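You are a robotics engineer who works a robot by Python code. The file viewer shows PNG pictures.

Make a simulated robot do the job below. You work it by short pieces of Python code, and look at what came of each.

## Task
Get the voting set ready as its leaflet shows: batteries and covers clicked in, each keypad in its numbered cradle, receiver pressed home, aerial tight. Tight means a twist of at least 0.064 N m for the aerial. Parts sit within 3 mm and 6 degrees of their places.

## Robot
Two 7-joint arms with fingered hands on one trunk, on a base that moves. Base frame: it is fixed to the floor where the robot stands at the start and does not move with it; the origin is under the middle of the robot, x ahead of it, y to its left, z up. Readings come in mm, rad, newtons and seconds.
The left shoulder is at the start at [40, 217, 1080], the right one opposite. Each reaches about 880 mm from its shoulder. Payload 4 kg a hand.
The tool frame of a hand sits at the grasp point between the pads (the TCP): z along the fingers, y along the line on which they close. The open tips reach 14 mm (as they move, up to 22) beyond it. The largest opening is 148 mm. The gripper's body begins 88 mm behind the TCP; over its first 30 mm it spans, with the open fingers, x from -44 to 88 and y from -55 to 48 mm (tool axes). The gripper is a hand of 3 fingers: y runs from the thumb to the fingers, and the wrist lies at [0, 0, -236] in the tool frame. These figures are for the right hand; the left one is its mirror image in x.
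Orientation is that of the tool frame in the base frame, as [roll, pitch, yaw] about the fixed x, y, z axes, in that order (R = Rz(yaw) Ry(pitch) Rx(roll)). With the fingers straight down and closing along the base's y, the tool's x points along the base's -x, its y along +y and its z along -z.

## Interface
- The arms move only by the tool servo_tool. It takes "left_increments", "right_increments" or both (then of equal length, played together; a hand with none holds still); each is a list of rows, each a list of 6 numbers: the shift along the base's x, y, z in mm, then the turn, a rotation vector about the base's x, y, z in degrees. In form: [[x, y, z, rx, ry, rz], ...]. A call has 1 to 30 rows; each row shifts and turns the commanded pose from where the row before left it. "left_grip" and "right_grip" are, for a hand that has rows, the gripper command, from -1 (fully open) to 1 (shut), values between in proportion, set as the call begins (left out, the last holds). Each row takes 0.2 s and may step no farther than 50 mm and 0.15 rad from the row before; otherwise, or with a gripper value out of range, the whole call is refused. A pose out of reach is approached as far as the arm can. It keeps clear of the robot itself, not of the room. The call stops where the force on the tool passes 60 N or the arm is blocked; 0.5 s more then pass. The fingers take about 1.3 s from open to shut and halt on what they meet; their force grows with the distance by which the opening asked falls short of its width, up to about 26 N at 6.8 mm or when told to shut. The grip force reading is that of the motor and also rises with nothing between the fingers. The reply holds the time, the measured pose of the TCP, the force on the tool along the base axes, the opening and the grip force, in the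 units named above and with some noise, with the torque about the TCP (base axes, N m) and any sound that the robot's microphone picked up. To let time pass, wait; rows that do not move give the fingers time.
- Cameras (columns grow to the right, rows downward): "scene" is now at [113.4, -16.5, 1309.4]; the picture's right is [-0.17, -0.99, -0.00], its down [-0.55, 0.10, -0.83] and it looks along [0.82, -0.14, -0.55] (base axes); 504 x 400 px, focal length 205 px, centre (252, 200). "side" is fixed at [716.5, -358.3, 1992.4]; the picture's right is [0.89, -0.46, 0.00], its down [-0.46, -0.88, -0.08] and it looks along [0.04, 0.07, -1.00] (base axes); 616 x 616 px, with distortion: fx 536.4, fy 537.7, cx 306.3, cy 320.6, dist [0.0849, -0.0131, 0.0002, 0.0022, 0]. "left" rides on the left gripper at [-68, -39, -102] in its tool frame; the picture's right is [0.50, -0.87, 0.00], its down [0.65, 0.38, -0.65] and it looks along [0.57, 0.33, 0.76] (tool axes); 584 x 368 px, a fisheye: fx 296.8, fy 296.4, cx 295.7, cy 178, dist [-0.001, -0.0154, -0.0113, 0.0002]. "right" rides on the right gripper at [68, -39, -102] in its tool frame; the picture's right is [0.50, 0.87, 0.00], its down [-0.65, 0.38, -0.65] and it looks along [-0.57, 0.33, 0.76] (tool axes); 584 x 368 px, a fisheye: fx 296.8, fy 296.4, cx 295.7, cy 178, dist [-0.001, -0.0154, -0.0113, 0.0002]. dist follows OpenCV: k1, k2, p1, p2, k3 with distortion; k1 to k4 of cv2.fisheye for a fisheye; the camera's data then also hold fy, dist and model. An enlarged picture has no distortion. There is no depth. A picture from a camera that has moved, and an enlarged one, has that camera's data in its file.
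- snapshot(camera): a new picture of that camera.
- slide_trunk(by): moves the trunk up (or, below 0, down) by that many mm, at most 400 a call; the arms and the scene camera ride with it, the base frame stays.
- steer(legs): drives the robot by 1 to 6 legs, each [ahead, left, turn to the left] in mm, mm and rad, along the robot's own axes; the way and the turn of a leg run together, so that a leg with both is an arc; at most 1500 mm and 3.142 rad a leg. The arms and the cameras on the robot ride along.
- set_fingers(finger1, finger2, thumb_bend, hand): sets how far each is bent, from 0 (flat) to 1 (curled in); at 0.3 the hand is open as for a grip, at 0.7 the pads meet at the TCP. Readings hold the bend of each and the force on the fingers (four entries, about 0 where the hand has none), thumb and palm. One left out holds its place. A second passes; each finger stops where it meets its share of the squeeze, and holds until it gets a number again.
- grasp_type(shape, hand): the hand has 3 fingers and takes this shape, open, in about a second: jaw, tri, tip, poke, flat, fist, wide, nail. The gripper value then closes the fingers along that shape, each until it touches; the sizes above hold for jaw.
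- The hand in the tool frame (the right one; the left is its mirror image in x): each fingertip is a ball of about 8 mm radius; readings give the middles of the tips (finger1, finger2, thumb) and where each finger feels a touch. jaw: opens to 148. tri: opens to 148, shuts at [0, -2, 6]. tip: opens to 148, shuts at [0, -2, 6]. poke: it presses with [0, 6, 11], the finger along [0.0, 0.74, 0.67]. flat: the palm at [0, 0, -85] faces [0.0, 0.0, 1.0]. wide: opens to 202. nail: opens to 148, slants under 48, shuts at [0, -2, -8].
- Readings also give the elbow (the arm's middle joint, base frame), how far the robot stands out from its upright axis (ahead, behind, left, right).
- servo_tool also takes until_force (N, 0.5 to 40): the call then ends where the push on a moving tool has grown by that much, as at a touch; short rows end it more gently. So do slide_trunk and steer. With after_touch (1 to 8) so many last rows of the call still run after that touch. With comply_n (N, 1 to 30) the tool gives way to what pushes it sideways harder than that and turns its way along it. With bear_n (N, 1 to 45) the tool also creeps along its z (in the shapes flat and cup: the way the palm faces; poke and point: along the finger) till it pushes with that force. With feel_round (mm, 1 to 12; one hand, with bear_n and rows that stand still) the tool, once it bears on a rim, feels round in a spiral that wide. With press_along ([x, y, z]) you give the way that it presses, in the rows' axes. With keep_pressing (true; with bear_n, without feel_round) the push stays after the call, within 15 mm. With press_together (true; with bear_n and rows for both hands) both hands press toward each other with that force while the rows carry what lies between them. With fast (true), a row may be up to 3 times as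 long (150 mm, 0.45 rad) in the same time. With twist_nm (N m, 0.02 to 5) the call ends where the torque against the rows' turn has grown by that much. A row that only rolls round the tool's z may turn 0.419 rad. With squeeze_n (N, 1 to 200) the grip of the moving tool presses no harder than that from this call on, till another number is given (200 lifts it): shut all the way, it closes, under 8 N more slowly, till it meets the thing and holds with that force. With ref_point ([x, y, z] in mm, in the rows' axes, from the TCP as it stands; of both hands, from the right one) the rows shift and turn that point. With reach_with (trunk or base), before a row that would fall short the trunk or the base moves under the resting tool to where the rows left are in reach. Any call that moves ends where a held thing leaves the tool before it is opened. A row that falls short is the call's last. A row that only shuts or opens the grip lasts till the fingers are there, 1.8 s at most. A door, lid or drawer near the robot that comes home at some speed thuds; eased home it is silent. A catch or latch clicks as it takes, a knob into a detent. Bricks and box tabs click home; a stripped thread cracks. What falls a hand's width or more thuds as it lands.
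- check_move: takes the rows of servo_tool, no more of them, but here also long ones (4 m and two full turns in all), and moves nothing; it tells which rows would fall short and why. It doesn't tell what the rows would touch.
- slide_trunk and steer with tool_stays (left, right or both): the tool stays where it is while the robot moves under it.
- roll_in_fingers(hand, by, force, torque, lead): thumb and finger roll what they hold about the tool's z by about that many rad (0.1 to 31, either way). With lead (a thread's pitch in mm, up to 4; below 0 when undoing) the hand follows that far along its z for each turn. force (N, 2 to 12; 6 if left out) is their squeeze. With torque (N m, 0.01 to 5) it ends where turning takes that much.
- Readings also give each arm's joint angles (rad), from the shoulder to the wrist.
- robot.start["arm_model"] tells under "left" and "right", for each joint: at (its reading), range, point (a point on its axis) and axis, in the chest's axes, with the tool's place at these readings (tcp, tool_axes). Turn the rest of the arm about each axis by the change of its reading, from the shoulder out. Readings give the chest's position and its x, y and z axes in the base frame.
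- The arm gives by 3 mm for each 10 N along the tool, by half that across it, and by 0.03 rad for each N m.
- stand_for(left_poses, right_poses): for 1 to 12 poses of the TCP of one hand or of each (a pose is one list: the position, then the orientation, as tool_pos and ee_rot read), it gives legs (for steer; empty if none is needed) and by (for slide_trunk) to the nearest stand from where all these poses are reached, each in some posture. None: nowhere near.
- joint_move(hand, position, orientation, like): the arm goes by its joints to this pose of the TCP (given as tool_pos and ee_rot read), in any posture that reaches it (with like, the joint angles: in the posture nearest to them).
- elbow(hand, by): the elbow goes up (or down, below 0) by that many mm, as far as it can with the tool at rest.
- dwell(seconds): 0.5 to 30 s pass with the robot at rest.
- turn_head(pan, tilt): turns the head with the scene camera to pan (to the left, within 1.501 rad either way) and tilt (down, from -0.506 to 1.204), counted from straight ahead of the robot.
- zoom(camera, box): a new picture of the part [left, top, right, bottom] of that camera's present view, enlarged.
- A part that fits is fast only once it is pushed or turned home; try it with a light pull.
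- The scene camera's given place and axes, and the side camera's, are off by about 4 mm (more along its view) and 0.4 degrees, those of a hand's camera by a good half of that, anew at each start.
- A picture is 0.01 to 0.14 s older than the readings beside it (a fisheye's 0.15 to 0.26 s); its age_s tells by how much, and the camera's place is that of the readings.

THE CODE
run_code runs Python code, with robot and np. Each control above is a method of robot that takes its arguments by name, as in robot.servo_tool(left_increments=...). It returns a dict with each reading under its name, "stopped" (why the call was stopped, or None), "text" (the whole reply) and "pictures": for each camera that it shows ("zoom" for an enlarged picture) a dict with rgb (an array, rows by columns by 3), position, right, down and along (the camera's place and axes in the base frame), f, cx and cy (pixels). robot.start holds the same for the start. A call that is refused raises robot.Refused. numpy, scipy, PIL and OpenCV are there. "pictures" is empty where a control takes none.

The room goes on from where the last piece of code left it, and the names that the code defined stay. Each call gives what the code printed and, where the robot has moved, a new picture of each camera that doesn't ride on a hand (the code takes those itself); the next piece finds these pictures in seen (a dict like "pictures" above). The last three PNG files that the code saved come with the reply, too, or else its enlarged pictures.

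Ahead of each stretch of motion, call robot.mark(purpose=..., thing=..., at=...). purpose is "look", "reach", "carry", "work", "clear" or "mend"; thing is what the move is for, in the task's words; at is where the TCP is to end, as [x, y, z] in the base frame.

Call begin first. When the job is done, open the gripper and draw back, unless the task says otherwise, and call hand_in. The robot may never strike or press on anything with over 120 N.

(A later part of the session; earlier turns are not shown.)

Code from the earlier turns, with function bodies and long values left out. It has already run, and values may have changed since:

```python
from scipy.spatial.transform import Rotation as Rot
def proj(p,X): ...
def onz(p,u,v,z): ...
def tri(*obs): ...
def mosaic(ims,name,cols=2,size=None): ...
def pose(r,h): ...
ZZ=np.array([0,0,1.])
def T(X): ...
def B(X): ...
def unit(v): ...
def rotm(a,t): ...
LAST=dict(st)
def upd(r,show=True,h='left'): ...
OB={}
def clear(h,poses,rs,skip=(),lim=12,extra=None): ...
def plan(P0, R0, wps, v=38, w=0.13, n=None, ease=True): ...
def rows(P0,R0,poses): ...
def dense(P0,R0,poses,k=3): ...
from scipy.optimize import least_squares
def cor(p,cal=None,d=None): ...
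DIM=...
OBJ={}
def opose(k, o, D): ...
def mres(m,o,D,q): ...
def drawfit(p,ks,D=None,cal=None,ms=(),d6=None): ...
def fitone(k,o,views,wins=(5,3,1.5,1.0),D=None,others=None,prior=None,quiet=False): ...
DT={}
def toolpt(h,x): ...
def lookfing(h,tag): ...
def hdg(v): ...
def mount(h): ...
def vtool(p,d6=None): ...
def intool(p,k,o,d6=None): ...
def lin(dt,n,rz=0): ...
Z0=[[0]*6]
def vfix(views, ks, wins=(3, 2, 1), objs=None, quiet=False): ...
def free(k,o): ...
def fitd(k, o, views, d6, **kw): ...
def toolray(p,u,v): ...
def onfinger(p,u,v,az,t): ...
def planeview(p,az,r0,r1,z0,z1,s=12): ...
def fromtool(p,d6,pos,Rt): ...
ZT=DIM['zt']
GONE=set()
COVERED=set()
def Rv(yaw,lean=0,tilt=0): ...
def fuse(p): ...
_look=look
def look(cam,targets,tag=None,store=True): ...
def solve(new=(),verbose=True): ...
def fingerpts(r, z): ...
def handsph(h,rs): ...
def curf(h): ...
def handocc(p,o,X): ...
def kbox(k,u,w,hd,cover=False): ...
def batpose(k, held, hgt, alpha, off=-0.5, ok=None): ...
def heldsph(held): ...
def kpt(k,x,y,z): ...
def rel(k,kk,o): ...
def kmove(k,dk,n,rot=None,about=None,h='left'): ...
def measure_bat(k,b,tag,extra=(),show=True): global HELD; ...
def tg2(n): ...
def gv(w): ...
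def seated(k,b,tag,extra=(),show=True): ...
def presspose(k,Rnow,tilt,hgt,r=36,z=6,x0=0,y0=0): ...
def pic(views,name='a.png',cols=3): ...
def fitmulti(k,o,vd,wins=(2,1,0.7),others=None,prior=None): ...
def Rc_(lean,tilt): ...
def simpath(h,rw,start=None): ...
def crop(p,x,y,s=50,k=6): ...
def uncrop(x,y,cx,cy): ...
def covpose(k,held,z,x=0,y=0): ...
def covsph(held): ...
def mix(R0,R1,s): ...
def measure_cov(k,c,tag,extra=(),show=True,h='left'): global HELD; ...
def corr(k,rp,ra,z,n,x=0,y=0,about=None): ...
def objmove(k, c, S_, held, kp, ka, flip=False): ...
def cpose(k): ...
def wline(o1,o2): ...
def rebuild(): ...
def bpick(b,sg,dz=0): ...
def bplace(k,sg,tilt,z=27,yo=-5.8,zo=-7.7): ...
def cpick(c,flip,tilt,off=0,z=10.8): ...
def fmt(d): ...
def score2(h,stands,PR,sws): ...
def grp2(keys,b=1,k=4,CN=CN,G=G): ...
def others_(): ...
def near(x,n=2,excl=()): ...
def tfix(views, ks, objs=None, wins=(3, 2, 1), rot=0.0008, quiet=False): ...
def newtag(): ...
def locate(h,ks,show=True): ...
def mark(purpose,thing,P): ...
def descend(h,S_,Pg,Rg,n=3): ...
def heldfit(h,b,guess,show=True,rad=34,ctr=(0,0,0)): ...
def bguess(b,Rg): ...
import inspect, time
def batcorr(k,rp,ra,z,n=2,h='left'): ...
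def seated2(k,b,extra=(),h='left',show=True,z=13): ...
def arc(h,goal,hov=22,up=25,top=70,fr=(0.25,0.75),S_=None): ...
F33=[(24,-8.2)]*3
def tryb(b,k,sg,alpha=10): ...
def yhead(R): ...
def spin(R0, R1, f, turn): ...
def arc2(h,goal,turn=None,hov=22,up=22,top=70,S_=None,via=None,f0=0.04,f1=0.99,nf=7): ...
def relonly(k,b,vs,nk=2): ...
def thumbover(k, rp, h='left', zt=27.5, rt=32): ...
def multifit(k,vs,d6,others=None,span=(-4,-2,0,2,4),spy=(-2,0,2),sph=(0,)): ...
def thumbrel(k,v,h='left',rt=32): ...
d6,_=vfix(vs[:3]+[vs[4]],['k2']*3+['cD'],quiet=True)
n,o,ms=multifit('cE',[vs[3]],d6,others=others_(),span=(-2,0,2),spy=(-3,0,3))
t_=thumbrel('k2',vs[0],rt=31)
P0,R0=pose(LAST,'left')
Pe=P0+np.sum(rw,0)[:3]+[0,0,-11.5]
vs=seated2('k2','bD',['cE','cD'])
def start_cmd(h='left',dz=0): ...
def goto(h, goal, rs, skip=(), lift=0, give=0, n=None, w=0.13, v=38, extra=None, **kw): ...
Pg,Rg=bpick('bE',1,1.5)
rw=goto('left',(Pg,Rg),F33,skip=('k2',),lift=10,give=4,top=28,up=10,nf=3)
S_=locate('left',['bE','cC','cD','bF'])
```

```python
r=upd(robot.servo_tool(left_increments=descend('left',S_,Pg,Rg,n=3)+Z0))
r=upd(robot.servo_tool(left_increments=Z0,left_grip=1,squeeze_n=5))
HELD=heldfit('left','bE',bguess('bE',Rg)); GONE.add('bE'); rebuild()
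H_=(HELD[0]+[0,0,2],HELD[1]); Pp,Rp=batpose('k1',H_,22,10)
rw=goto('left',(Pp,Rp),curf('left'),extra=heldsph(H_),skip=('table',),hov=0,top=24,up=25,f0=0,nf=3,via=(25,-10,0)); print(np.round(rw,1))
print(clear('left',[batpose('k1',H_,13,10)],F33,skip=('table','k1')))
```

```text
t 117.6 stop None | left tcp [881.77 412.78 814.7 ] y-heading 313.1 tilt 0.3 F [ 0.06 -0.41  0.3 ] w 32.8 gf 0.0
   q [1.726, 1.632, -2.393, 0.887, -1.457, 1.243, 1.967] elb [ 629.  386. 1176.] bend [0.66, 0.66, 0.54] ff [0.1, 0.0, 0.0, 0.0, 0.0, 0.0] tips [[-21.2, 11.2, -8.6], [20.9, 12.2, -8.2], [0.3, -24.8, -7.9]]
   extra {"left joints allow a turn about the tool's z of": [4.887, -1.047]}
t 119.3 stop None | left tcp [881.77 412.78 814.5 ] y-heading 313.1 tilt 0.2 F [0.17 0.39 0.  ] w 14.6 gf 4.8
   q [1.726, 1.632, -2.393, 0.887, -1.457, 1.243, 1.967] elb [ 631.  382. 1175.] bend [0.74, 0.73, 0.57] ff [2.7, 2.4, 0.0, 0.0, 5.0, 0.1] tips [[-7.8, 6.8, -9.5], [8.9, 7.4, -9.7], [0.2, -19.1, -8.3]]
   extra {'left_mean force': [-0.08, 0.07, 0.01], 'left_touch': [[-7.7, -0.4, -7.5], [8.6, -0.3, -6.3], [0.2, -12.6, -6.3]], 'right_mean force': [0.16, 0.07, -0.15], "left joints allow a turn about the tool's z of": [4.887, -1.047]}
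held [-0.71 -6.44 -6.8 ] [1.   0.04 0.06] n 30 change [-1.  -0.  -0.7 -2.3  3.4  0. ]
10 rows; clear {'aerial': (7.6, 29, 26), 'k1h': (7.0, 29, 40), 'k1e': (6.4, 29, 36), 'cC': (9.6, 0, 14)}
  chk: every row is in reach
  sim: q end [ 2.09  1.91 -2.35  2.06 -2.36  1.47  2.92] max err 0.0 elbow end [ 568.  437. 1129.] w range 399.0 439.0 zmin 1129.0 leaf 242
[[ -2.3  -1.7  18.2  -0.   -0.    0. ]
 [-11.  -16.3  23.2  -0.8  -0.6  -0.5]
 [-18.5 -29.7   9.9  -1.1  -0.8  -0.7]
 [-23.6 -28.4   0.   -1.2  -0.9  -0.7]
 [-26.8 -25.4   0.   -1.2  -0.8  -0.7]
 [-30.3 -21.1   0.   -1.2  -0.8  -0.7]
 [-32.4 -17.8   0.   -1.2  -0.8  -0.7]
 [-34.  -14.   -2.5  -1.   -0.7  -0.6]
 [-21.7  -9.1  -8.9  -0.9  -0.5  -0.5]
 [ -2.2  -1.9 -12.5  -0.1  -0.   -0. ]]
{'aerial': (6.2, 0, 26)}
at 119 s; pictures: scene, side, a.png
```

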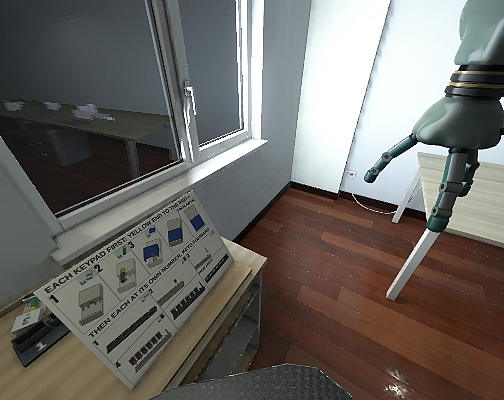

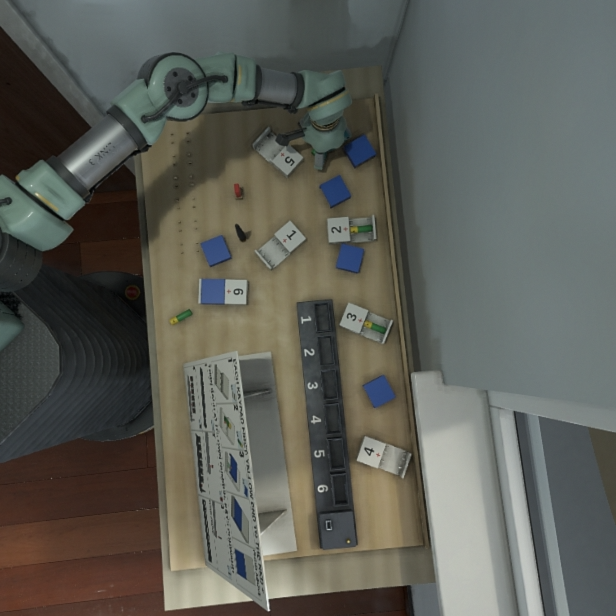

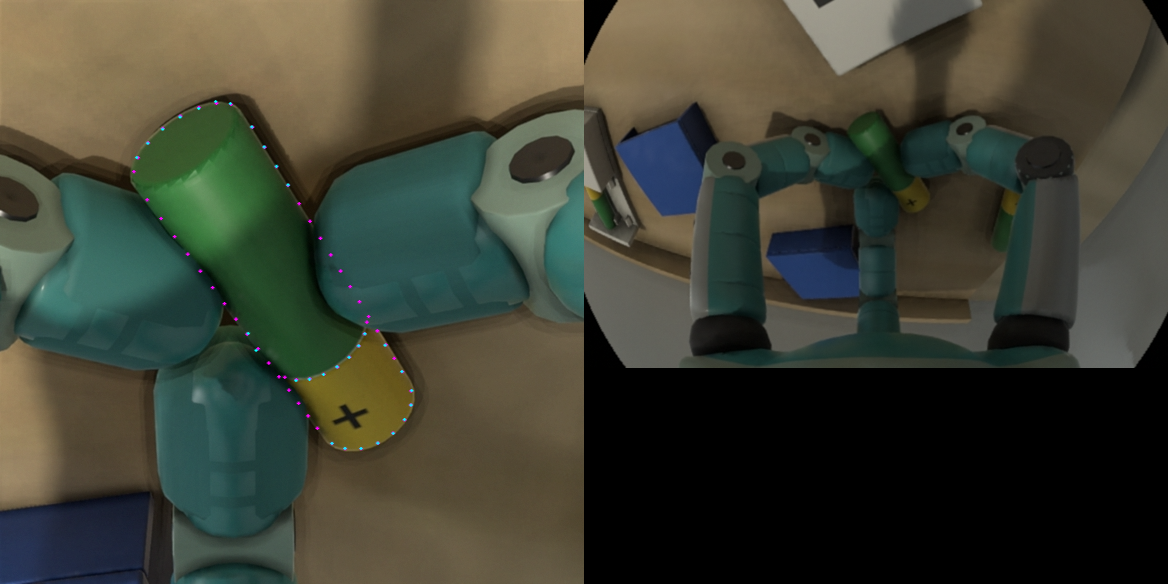

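```python
print(OB['aerial'])
Hl=(H_[0],np.array([unit(np.r_[H_[1][:2,0],0]),np.cross(H_[1][:,2]*0+[0,0,-1],unit(np.r_[H_[1][:2,0],0])),[0,0,-1]]).T)
Pp,Rp=batpose('k1',Hl,26,10,off=7)
rw=goto('left',(Pp,Rp),curf('left'),extra=heldsph(H_),skip=('table',),hov=0,top=20,up=25,f0=0,nf=3,via=(30,-12,0),n=11); print(np.round(rw,1))
mark('carry','battery into keypad 1',batpose('k1',Hl,13,10)[0])
r=upd(robot.servo_tool(left_increments=rw+Z0))
HELD=heldfit('left','bE',H_,show=False)
rp,ra,vs=measure_bat('k1','bE',newtag(),[],show=False)
va,full=look('left',[('aer',(688,224,870),70)],newtag())
mosaic([drawfit(vs[0],{'bE':fromtool(vs[0],None,*HELD)}),drawfit(vs[2],{'k1':OBJ['k1']},d6=DT[vs[2]['tag']]),va[0],full],'a.png',cols=2)
```

```text
(array([688.  , 224.  , 871.38]), array([ 6.  ,  6.  , 59.62]), array([[1., 0., 0.],
       [0., 1., 0.],
       [0., 0., 1.]]))
11 rows; clear {'aerial': (16.6, 32, 26), 'k1h': (7.1, 32, 40), 'cC': (9.4, 0, 14)}
  chk: every row is in reach
  sim: q end [ 1.99  1.88 -2.26  1.99 -2.22  1.4   2.86] max err 0.0 elbow end [ 572.  437. 1142.] w range 397.0 439.0 zmin 1142.0 leaf 257
[[ -1.9  -1.3  16.1  -0.   -0.    0. ]
 [ -8.  -12.8  22.2  -0.7  -0.2  -0.4]
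 [-12.8 -26.9  12.5  -1.   -0.3  -0.6]
 [-18.2 -27.    0.5  -1.2  -0.4  -0.7]
 [-21.3 -24.7   0.   -1.2  -0.3  -0.7]
 [-24.9 -20.9   0.   -1.2  -0.3  -0.7]
 [-27.8 -17.    0.   -1.2  -0.3  -0.7]
 [-29.4 -14.1  -0.   -1.2  -0.3  -0.7]
 [-30.9 -10.2  -1.8  -1.   -0.2  -0.5]
 [-19.1  -7.4  -7.1  -0.8  -0.2  -0.5]
 [ -1.6  -1.5 -11.2  -0.1  -0.   -0. ]]
t 122.8 stop None | left tcp [759.6  187.99 845.3 ] y-heading 307.9 tilt 9.8 F [ 0.52  0.32 -1.  ] w 14.5 gf 5.0
   q [1.698, 1.838, -2.075, 1.99, -2.133, 1.255, 2.936] elb [ 578.  434. 1174.] bend [0.74, 0.73, 0.57] ff [2.8, 2.5, 0.1, 0.0, 5.0, 0.0] tips [[-7.8, 6.8, -9.5], [8.9, 7.4, -9.7], [0.2, -19.1, -8.3]]
   extra {'left_touch': [[-8.4, 0.4, -7.7], [7.8, 0.4, -5.1], [-0.8, -12.7, -7.0]], "left joints allow a turn about the tool's z of": [6.109, -0.698]}
held [-0.57 -6.26 -6.59] [1.   0.03 0.06] n 30 change [0.  0.2 1.8 0.8 0.1 0. ]
vfix [ 0.48 -0.54 -0.15] [-0.   -0.03 -0.06] [('k1', 21, 0.05), ('k1', 39, 0.11)]
held [-0.43 -6.23 -6.4 ] [1.   0.02 0.05] n 31 rel [ 6.44  1.15 38.22] [ 0.62  2.9  -9.85]
at 123 s; pictures: scene, side, a.png
```

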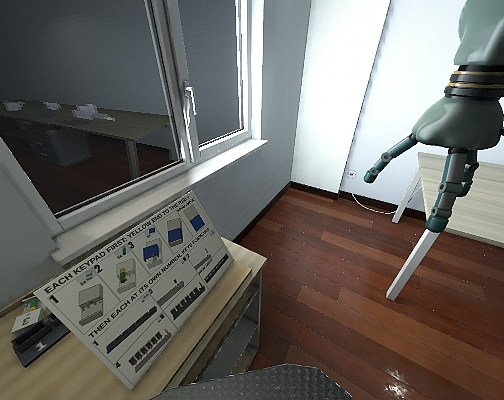

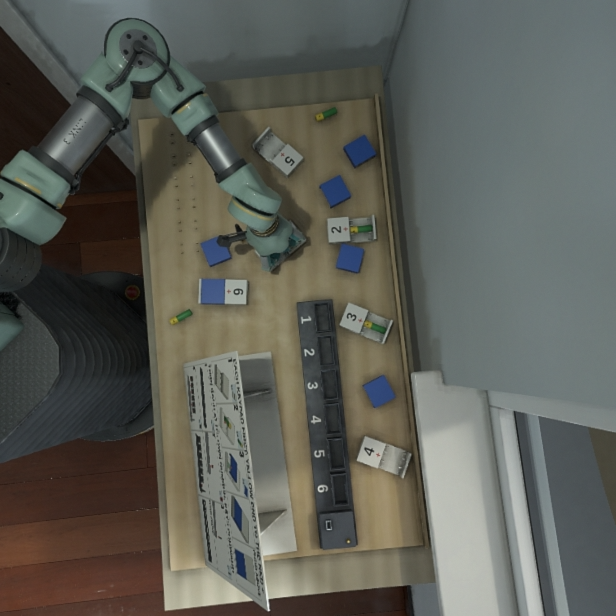

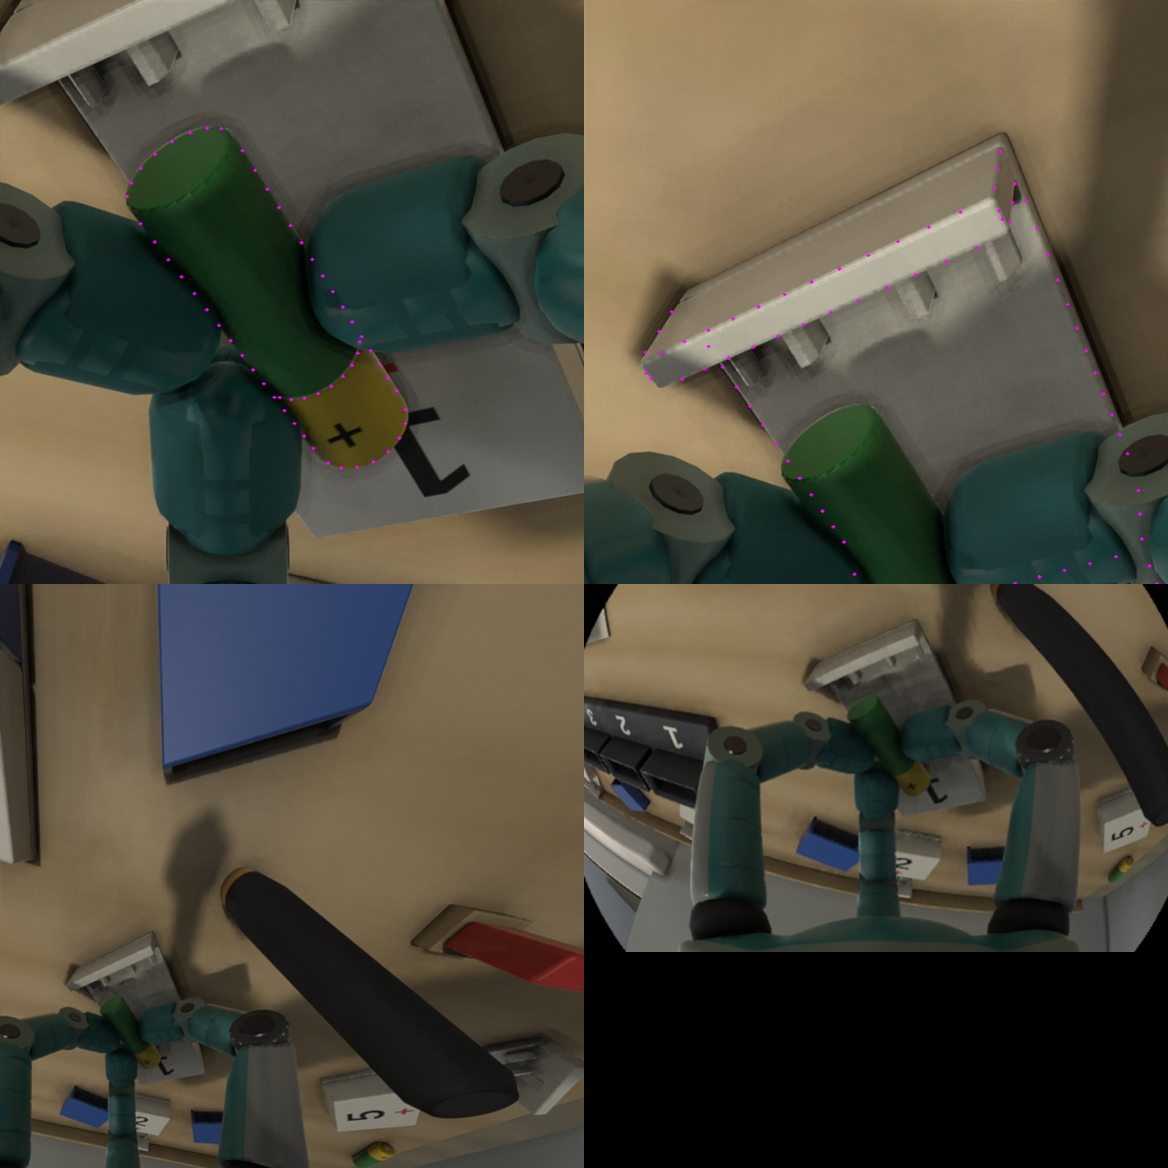

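```python
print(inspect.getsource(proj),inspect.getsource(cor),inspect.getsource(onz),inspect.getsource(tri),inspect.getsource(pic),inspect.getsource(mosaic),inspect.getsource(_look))
tagA=newtag(); va,full=look('left',[('ab',(688,224,818),18),('at',(688,224,926),14),('aer',(688,224,880),55)],tagA)
d6=DT[vs[1]['tag']]
def circ(p,c,r,z,d6=None,n=24):
    t=np.linspace(0,2*np.pi,n,endpoint=False); return np.array([B([c[0]+r*np.cos(a),c[1]+r*np.sin(a),z]) for a in t])
import cv2
def overlay(p,pts,d6=None,col=(255,0,255),im=None):
    im=p['rgb'].copy() if im is None else im; q=cor(p,None,d6)
    for x in pts:
        u_=proj(q,x); cv2.circle(im,(int(round(u_[0])),int(round(u_[1]))),1,col,-1)
    return im
pts=np.vstack([circ(None,(688,224),6,z) for z in (ZT,ZT+8,880,931)])
mosaic([overlay(p,pts,d6) for p in va],'a.png',cols=3)
```

```text
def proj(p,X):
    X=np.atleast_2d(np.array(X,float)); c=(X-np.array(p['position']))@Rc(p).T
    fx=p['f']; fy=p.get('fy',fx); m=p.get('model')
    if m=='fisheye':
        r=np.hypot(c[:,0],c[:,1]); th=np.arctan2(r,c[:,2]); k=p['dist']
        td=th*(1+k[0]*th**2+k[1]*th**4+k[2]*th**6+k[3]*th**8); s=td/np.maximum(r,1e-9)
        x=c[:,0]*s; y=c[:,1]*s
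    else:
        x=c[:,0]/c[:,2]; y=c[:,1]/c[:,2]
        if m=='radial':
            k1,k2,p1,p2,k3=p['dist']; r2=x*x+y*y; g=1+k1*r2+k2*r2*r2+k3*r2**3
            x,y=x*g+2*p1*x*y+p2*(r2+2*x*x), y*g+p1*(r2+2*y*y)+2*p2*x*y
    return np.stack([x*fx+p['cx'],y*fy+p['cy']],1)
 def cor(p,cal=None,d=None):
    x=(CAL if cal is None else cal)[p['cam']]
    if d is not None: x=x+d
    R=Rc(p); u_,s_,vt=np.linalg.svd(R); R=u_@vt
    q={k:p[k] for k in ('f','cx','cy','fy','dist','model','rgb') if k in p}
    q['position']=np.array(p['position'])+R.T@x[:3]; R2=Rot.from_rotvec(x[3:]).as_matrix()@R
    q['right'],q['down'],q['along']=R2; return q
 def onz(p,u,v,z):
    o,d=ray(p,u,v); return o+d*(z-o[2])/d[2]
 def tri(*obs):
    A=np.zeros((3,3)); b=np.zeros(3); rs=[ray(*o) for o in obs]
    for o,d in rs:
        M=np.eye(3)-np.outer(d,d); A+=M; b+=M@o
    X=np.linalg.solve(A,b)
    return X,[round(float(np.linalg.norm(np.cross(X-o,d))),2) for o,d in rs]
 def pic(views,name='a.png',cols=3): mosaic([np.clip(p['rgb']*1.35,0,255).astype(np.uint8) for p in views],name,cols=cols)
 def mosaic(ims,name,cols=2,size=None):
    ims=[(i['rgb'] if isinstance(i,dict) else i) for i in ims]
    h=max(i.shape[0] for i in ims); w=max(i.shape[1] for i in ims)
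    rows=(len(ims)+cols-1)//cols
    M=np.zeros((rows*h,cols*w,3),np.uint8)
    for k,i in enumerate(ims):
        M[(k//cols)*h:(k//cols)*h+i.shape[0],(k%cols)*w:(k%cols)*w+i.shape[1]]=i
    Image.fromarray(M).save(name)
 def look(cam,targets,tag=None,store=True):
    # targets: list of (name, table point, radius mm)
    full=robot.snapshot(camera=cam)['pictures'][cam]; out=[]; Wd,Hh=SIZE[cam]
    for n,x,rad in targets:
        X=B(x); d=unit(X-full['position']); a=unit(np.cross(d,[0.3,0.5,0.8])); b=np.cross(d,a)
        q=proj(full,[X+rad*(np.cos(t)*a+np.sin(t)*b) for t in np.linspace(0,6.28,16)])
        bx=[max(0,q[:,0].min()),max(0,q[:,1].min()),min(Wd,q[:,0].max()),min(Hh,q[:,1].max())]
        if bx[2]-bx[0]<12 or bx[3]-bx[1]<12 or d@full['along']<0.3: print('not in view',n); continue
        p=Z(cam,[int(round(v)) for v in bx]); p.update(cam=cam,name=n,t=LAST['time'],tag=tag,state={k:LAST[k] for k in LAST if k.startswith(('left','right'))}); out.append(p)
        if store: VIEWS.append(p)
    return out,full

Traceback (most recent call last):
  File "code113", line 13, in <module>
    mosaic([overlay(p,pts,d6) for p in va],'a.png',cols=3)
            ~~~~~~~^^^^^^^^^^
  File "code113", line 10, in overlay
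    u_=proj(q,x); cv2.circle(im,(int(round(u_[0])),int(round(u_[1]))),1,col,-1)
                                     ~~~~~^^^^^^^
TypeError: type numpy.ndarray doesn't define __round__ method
at 123 s; pictures: 541_zoom.png, 542_zoom.png, 543_zoom.png
```

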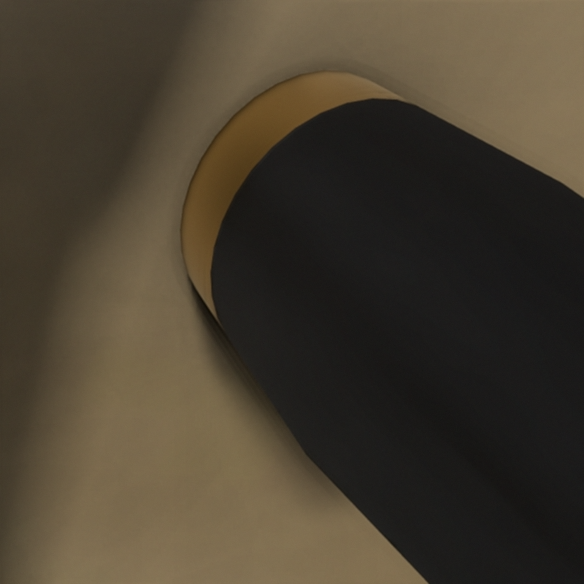

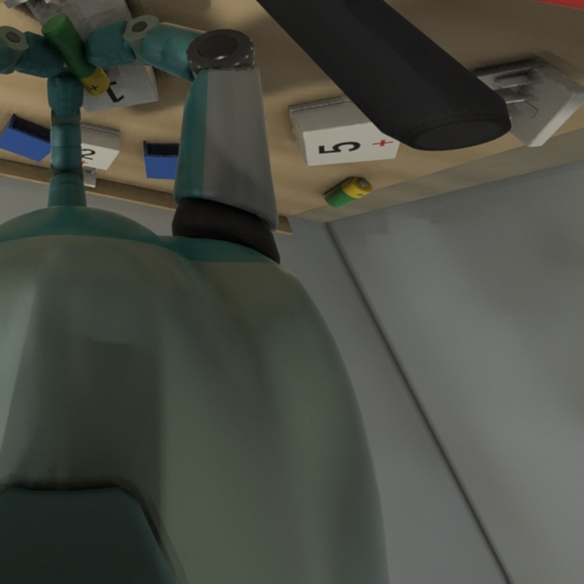

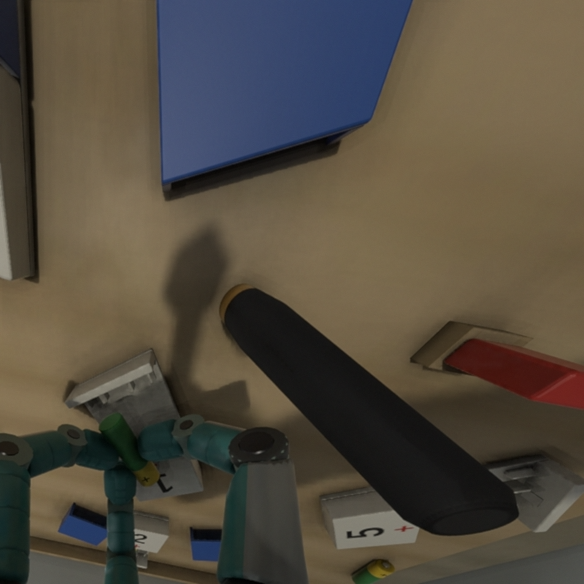

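```python
def overlay(p,pts,d6=None,col=(255,0,255),im=None,gain=1.3):
    im=np.clip(p['rgb']*gain,0,255).astype(np.uint8) if im is None else im; q=cor(p,None,d6)
    for u_ in proj(q,pts):
        if np.all(np.abs(u_)<5000): cv2.circle(im,(int(round(u_[0])),int(round(u_[1]))),1,col,-1)
    return im
pts=np.vstack([circ(None,(688,224),r_,z) for r_,z in ((9,ZT),(9,ZT+12),(8,850),(6,931))])
mosaic([overlay(p,pts,d6,gain=1.8) for p in va],'a.png',cols=3)
print(T(cor(va[0],None,d6)['position']))
```

```text
[669.61 191.07 939.55]
at 123 s; pictures: a.png
```

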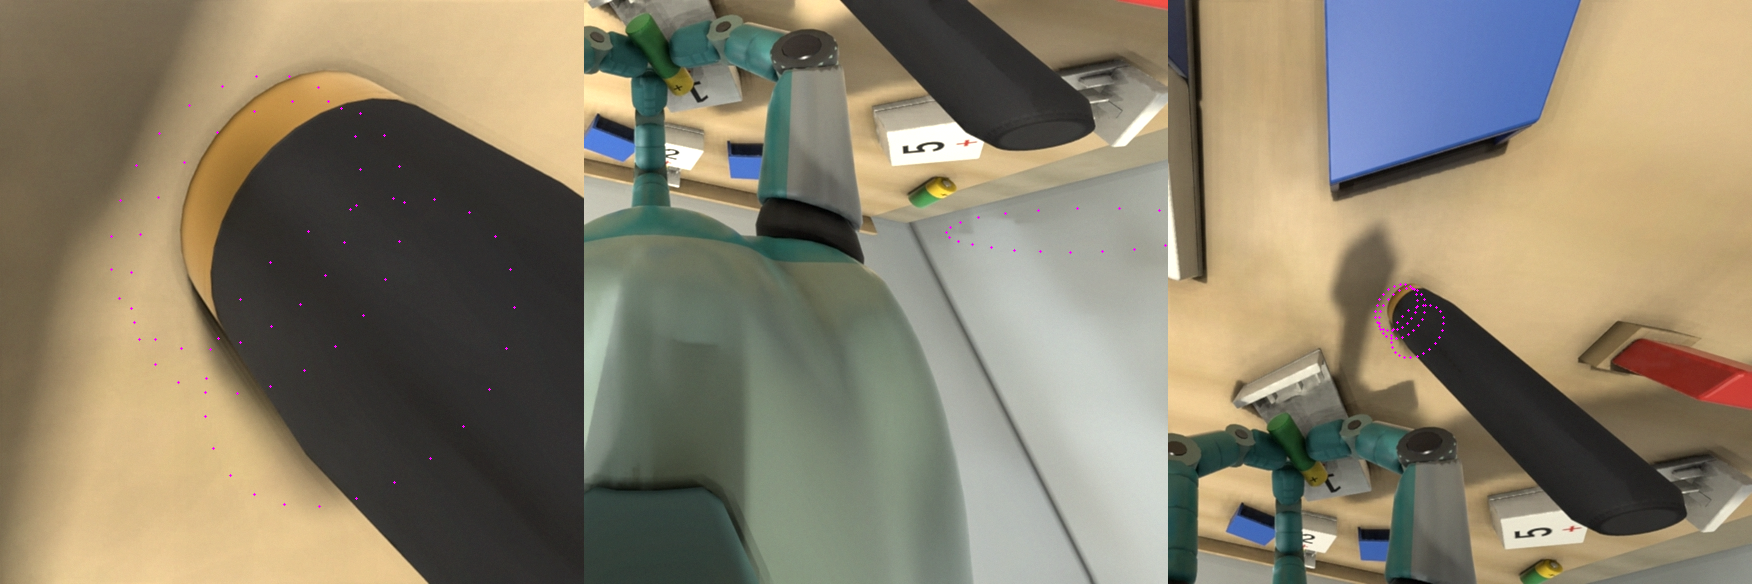

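```python
q0=cor(va[0],None,d6); q1=cor(va[1],None,d6)
pp=np.array([T(onz(q0,u_,v_,ZT)) for u_,v_ in [(188,275),(181,235),(190,185),(210,148),(235,119),(270,91),(300,76),(330,71),(355,75)]])
so=least_squares(lambda x:np.hypot(pp[:,0]-x[0],pp[:,1]-x[1])-x[2],[688,226,8]); print(so.x,so.fun.round(2))
for z in (915,918,921,924,927): print(z,T(onz(q1,459,133,z)),np.linalg.norm(onz(q1,423,137,z)-onz(q1,496,129,z))/2,np.linalg.norm(onz(q1,400,140,z-1.5)-onz(q1,510,120,z-1.5))/2)
ss=look('side',[('a',(688,226,870),70)],newtag())[0]; qs=cor(ss[0]); mosaic([overlay(ss[0],np.vstack([circ(None,so.x[:2],so.x[2],ZT),circ(None,so.x[:2],5,922)]))],'a.png')
```

```text
[686.3  228.     8.05] [-0.02 -0.    0.08  0.01 -0.08 -0.04  0.05  0.04 -0.02]
915 [693.03 244.89 915.  ] 3.095223998705438 4.903567845613942
918 [690.17 238.31 918.  ] 2.7169538896222685 4.338808294728879
921 [687.3  231.74 921.  ] 2.3386837805391156 3.774048743843782
924 [684.44 225.16 924.  ] 1.9604136714559195 3.2092891929587166
927 [681.58 218.58 927.  ] 1.582143562372773 2.6445296420736826
at 123 s; pictures: a.png
```

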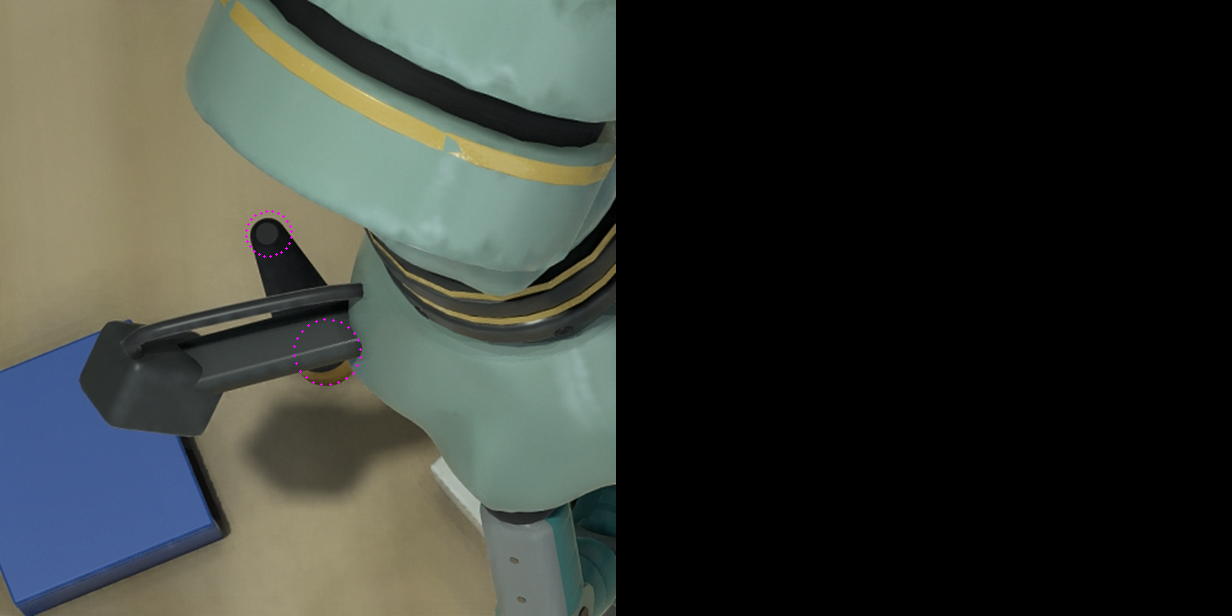

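```python
AER=np.array([686.3,228.0]); 
OB['aerial']=(np.array([686.3,228,867.2]),np.array([5.,5.,55.5]),np.eye(3))
ra_=ra*[1,0,0]
r=upd(robot.servo_tool(left_increments=kmove('k1',[-0.7-rp[0],-rp[1],31-rp[2]],2,rot=[0,0,-ra[0]],about=HELD[0])+Z0))
rp,ra,vs=measure_bat('k1','bE',newtag(),[],show=False)
if abs(rp[0]+0.7)<2:
    rw=kmove('k1',[-0.7-rp[0],-rp[1],(25.5-rp[2])*.3],1)+kmove('k1',[0,0,(25.5-rp[2])*.7],1)
    r=upd(robot.servo_tool(left_increments=rw+Z0))
    rp,ra,vs=measure_bat('k1','bE',newtag(),[])
```

```text
t 123.8 stop None | left tcp [754.58 181.98 839.  ] y-heading 307.4 tilt 9.8 F [ 0.35 -0.07  0.2 ] w 14.5 gf 4.9
   q [1.695, 1.824, -2.1, 2.002, -2.142, 1.227, 2.967] elb [ 583.  430. 1176.] bend [0.74, 0.73, 0.57] ff [2.7, 2.4, 0.0, 0.1, 5.0, 0.0] tips [[-7.8, 6.8, -9.5], [8.9, 7.4, -9.7], [0.2, -19.1, -8.3]]
   extra {'left_touch': [[-8.0, -0.4, -8.4], [7.8, -0.7, -6.1], [0.9, -12.6, -7.5]], "left joints allow a turn about the tool's z of": [6.109, -0.698]}
vfix [0.37 1.08 1.47] [ 0.03 -0.09  0.01] [('k1', 32, 0.07), ('k1', 37, 0.08)]
held [-0.3  -6.17 -6.24] [1.   0.02 0.05] n 30 rel [ 0.35 -1.3  31.65] [ 0.23  2.85 -9.77]
t 124.7 stop None | left tcp [754.48 182.48 832.4 ] y-heading 307.4 tilt 9.8 F [ 0.56 -0.31 -0.6 ] w 14.5 gf 5.6
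   q [1.691, 1.819, -2.121, 1.997, -2.143, 1.199, 2.983] elb [ 582.  426. 1175.] bend [0.74, 0.73, 0.57] ff [2.8, 2.5, 0.0, 0.0, 5.0, 0.0] tips [[-7.8, 6.8, -9.5], [8.9, 7.4, -9.7], [0.2, -19.1, -8.3]]
   extra {'left_touch': [[-7.5, 0.4, -7.9], [7.7, -0.1, -5.3], [0.3, -13.4, -8.1]], "left joints allow a turn about the tool's z of": [6.109, 0.0]}
vfix [ 0.19 -0.18 -0.31] [-0.03 -0.05  0.03] [('k1', 28, 0.06), ('k1', 36, 0.16)]
held [-0.17 -6.07 -6.07] [1.   0.02 0.05] n 30 rel [-0.53 -0.19 25.53] [ 0.3   2.71 -9.69]
at 125 s; pictures: scene, side, a.png
```

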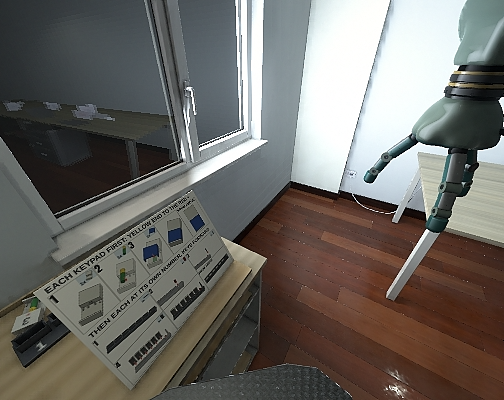

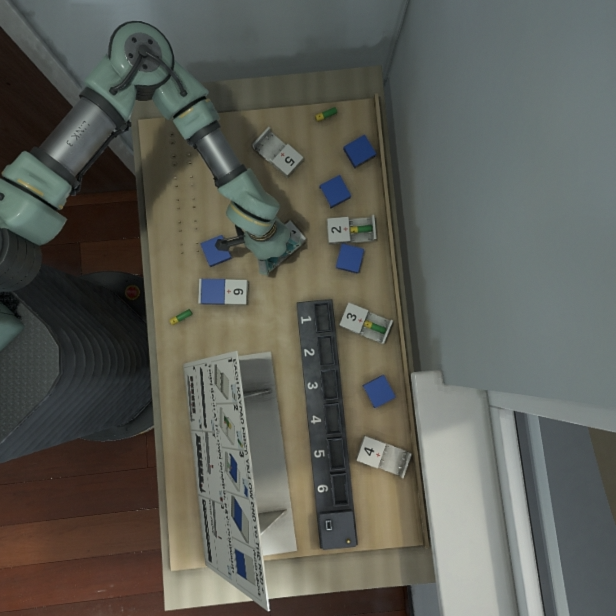

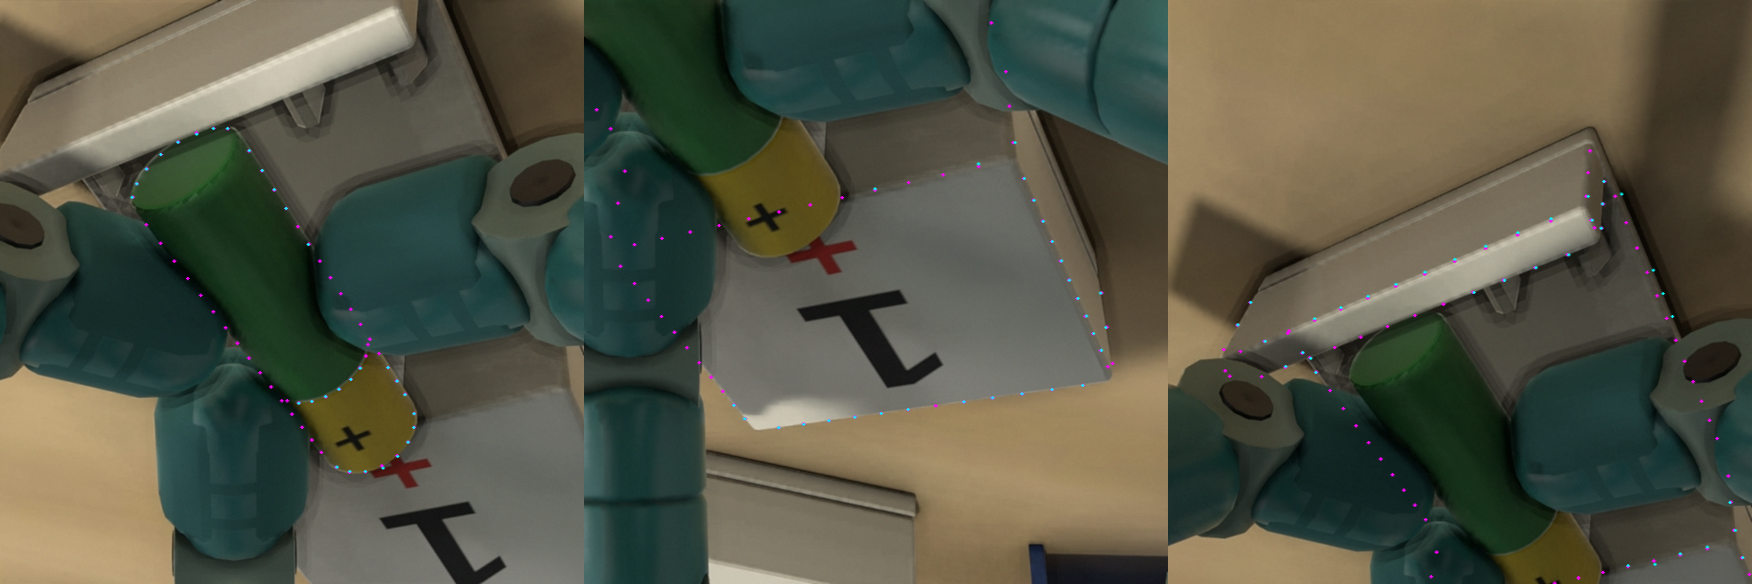

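```python
def thumbover(k,rp,h='left',zt=30,rt=31,turn=0):
    # rows: rise, shift so that the thumb's flat lies over the bay's axis, its underside at zt
    P,R=pose(LAST,h); Pk,Rk=opose(k,OBJ[k],DIM); R2=rotm(ZZ,np.radians(turn))@R
    cur=rp+Rk.T@(R2@np.array([0,-rt,-3.6])-R@HELD[0]); dx=-0.5-cur[0]; dy=-cur[1]; rise=zt-cur[2]
    return kmove(k,[0,0,rise*0.85],1,h=h)+kmove(k,[dx*.4,dy*0.4,rise*0.15],1,rot=[0,0,turn*.5],h=h)+kmove(k,[dx*.6,dy*0.6,0],1,rot=[0,0,turn*.5],h=h)
def play(h,rw,S_=None):
    P,R=S_ or pose(LAST,h); out=[]
    for x in rw:
        P=P+x[:3]; R=Rot.from_rotvec(np.radians(x[3:])).as_matrix()@R; out.append((P,R))
    return out
rw=thumbover('k1',rp,turn=-7); print(np.round(rw,1))
allr=rw+kmove('k1',[0,0,-13],2); ps=play('left',allr); print(clear('left',dense(*pose(LAST,'left'),ps),F33,skip=('k1','table'))); c=robot.check_move(left_increments=allr); print(c['text'].split('\n')[0])
if 'every row' in c['text']:
    mark('work','battery in keypad 1',ps[-1][0])
    r=upd(robot.servo_tool(left_increments=Z0+Z0+Z0+rw+Z0,left_grip=gv(33)))
    vs=seated2('k1','bE',[],z=18); t_=thumbrel('k1',vs[0],rt=31); print(t_)
```

```text
[[  0.    0.    9.5   0.    0.    0. ]
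 [  1.   -9.6   1.7   0.    0.   -3.5]
 [  1.5 -14.3   0.    0.    0.   -3.5]]
{'aerial': (10.0, 0, 26)}
every row is in reach
t 127.2 stop None | left tcp [765.36 161.31 843.5 ] y-heading 300.1 tilt 9.9 F [ 0.3 -0.2 -0.9] w 33.3 gf 0.1
   q [1.7, 1.765, -2.082, 1.963, -2.089, 1.236, 2.84] elb [ 599.  416. 1175.] bend [0.66, 0.66, 0.54] ff [0.0, 0.0, 0.0, 0.0, 0.1, 0.0] tips [[-20.9, 12.3, -8.1], [21.1, 11.5, -8.4], [0.1, -25.0, -8.2]]
   extra {"left joints allow a turn about the tool's z of": [5.934, -0.175]}
vfix [-2.13 -0.34  2.63] [ 0.03 -0.83 -0.25] [('k1', 51, 0.12), ('k1', 22, 0.03), ('k1', 45, 0.09)]
battery in bay [-0.51 -0.6  18.75] [-0.45  1.86  0.  ] 12
[ 0.23 -0.63 28.15]
at 127 s; pictures: scene, side, a.png
```

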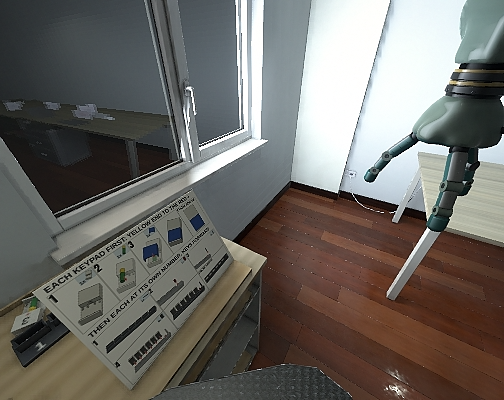

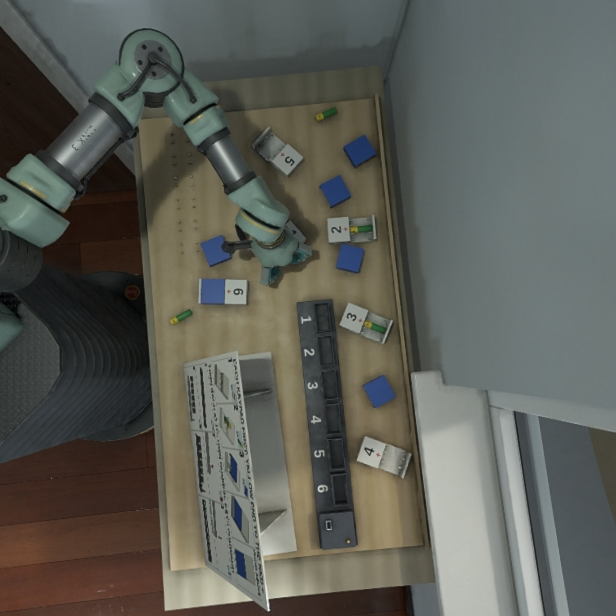

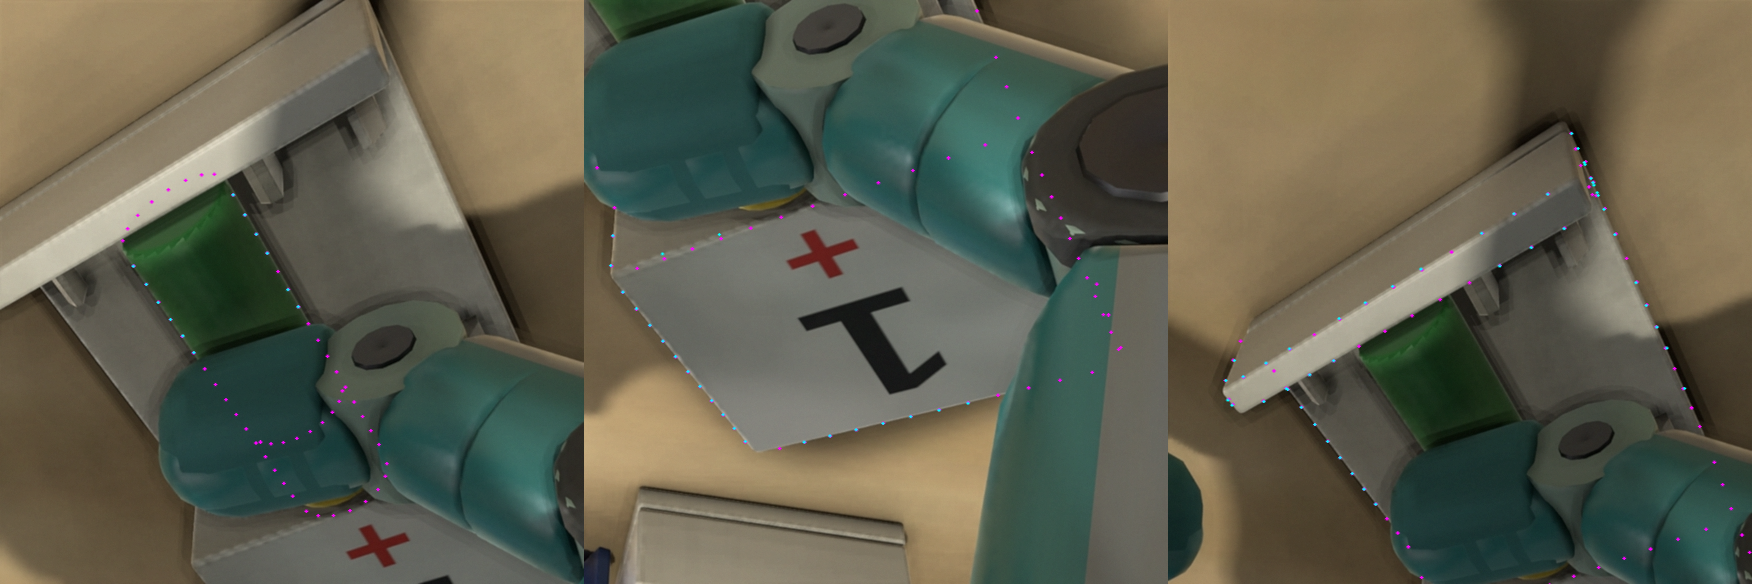

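```python
r=upd(robot.servo_tool(left_increments=kmove('k1',[0,0,-20],5),until_force=13))
vs=seated2('k1','bE',[])
def siderefit(ks,show=True):
    vs,full=look('side',[tg2(k) for k in ks],newtag()); ims=[]
    for p in vs:
        k=p['name']; oc={**others_(),**{'cZ'+x:cpose(x) for x in COVERED}}; o,ms=fitone(k,OBJ[k],[p],wins=(4,2.5,1.5,1),others=oc,quiet=True); print(k,o,'moved',o-OBJ[k],len(ms[0]['S']) if ms else 0); ims.append(drawfit(p,{k:o},ms=ms)); SR[k]=o
    if show: mosaic(ims,'b.png',cols=3)
SR={}; siderefit(['k2','cE','cD','k3','cC','k5'])
```

```text
t 128.9 stop stopped in row 5 (left hand): the force on the tool changed by as much as was asked; the commanded pose now lies on the row's line, as far along as the tool got | left tcp [766.13 159.14 834.1 ] y-heading 300.0 tilt 9.6 F [ 0.35 -1.15  7.3 ] w 32.7 gf 0.1
   q [1.681, 1.742, -2.103, 1.95, -2.084, 1.196, 2.864] elb [ 604.  410. 1178.] bend [0.66, 0.66, 0.55] ff [0.0, 0.1, 0.1, 0.0, 8.1, 0.1] tips [[-20.9, 12.3, -8.1], [21.1, 11.5, -8.4], [0.2, -24.6, -8.2]]
   extra {'left_touch': [None, None, [0.1, -32.8, -3.1]], "left joints allow a turn about the tool's z of": [5.934, -0.175], 'heard': 'snap', 'stopped in row 5 (left hand)': "the force on the tool changed by as much as was asked; the commanded pose now lies on the row's line, as far along as the tool got"}
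vfix [ 0.68 -1.02  2.17] [-0.01 -0.69 -0.38] [('k1', 50, 0.09), ('k1', 19, 0.02), ('k1', 55, 0.08)]
battery in bay [-0.12 -0.58 10.8 ] [-0.05 -0.21 -0.  ] 12
k2 [948.2  220.6  178.64] moved [0.63 1.28 0.63] 95
cE [917.74 158.07 160.21] moved [ 0.61 -0.25 -0.98] 70
cD [900.62 310.66  22.47] moved [-0.01 -0.02  0.02] 66
k3 [955.83   2.58 152.03] moved [-2.8  -4.47 -1.49] 90
cC [963.79 395.21 114.61] moved [-0.   -0.03 -0.03] 65
k5 [768.25 425.05 312.49] moved [-0.1  -0.05 -0.13] 90
at 129 s; pictures: scene, side, a.png, b.png
```

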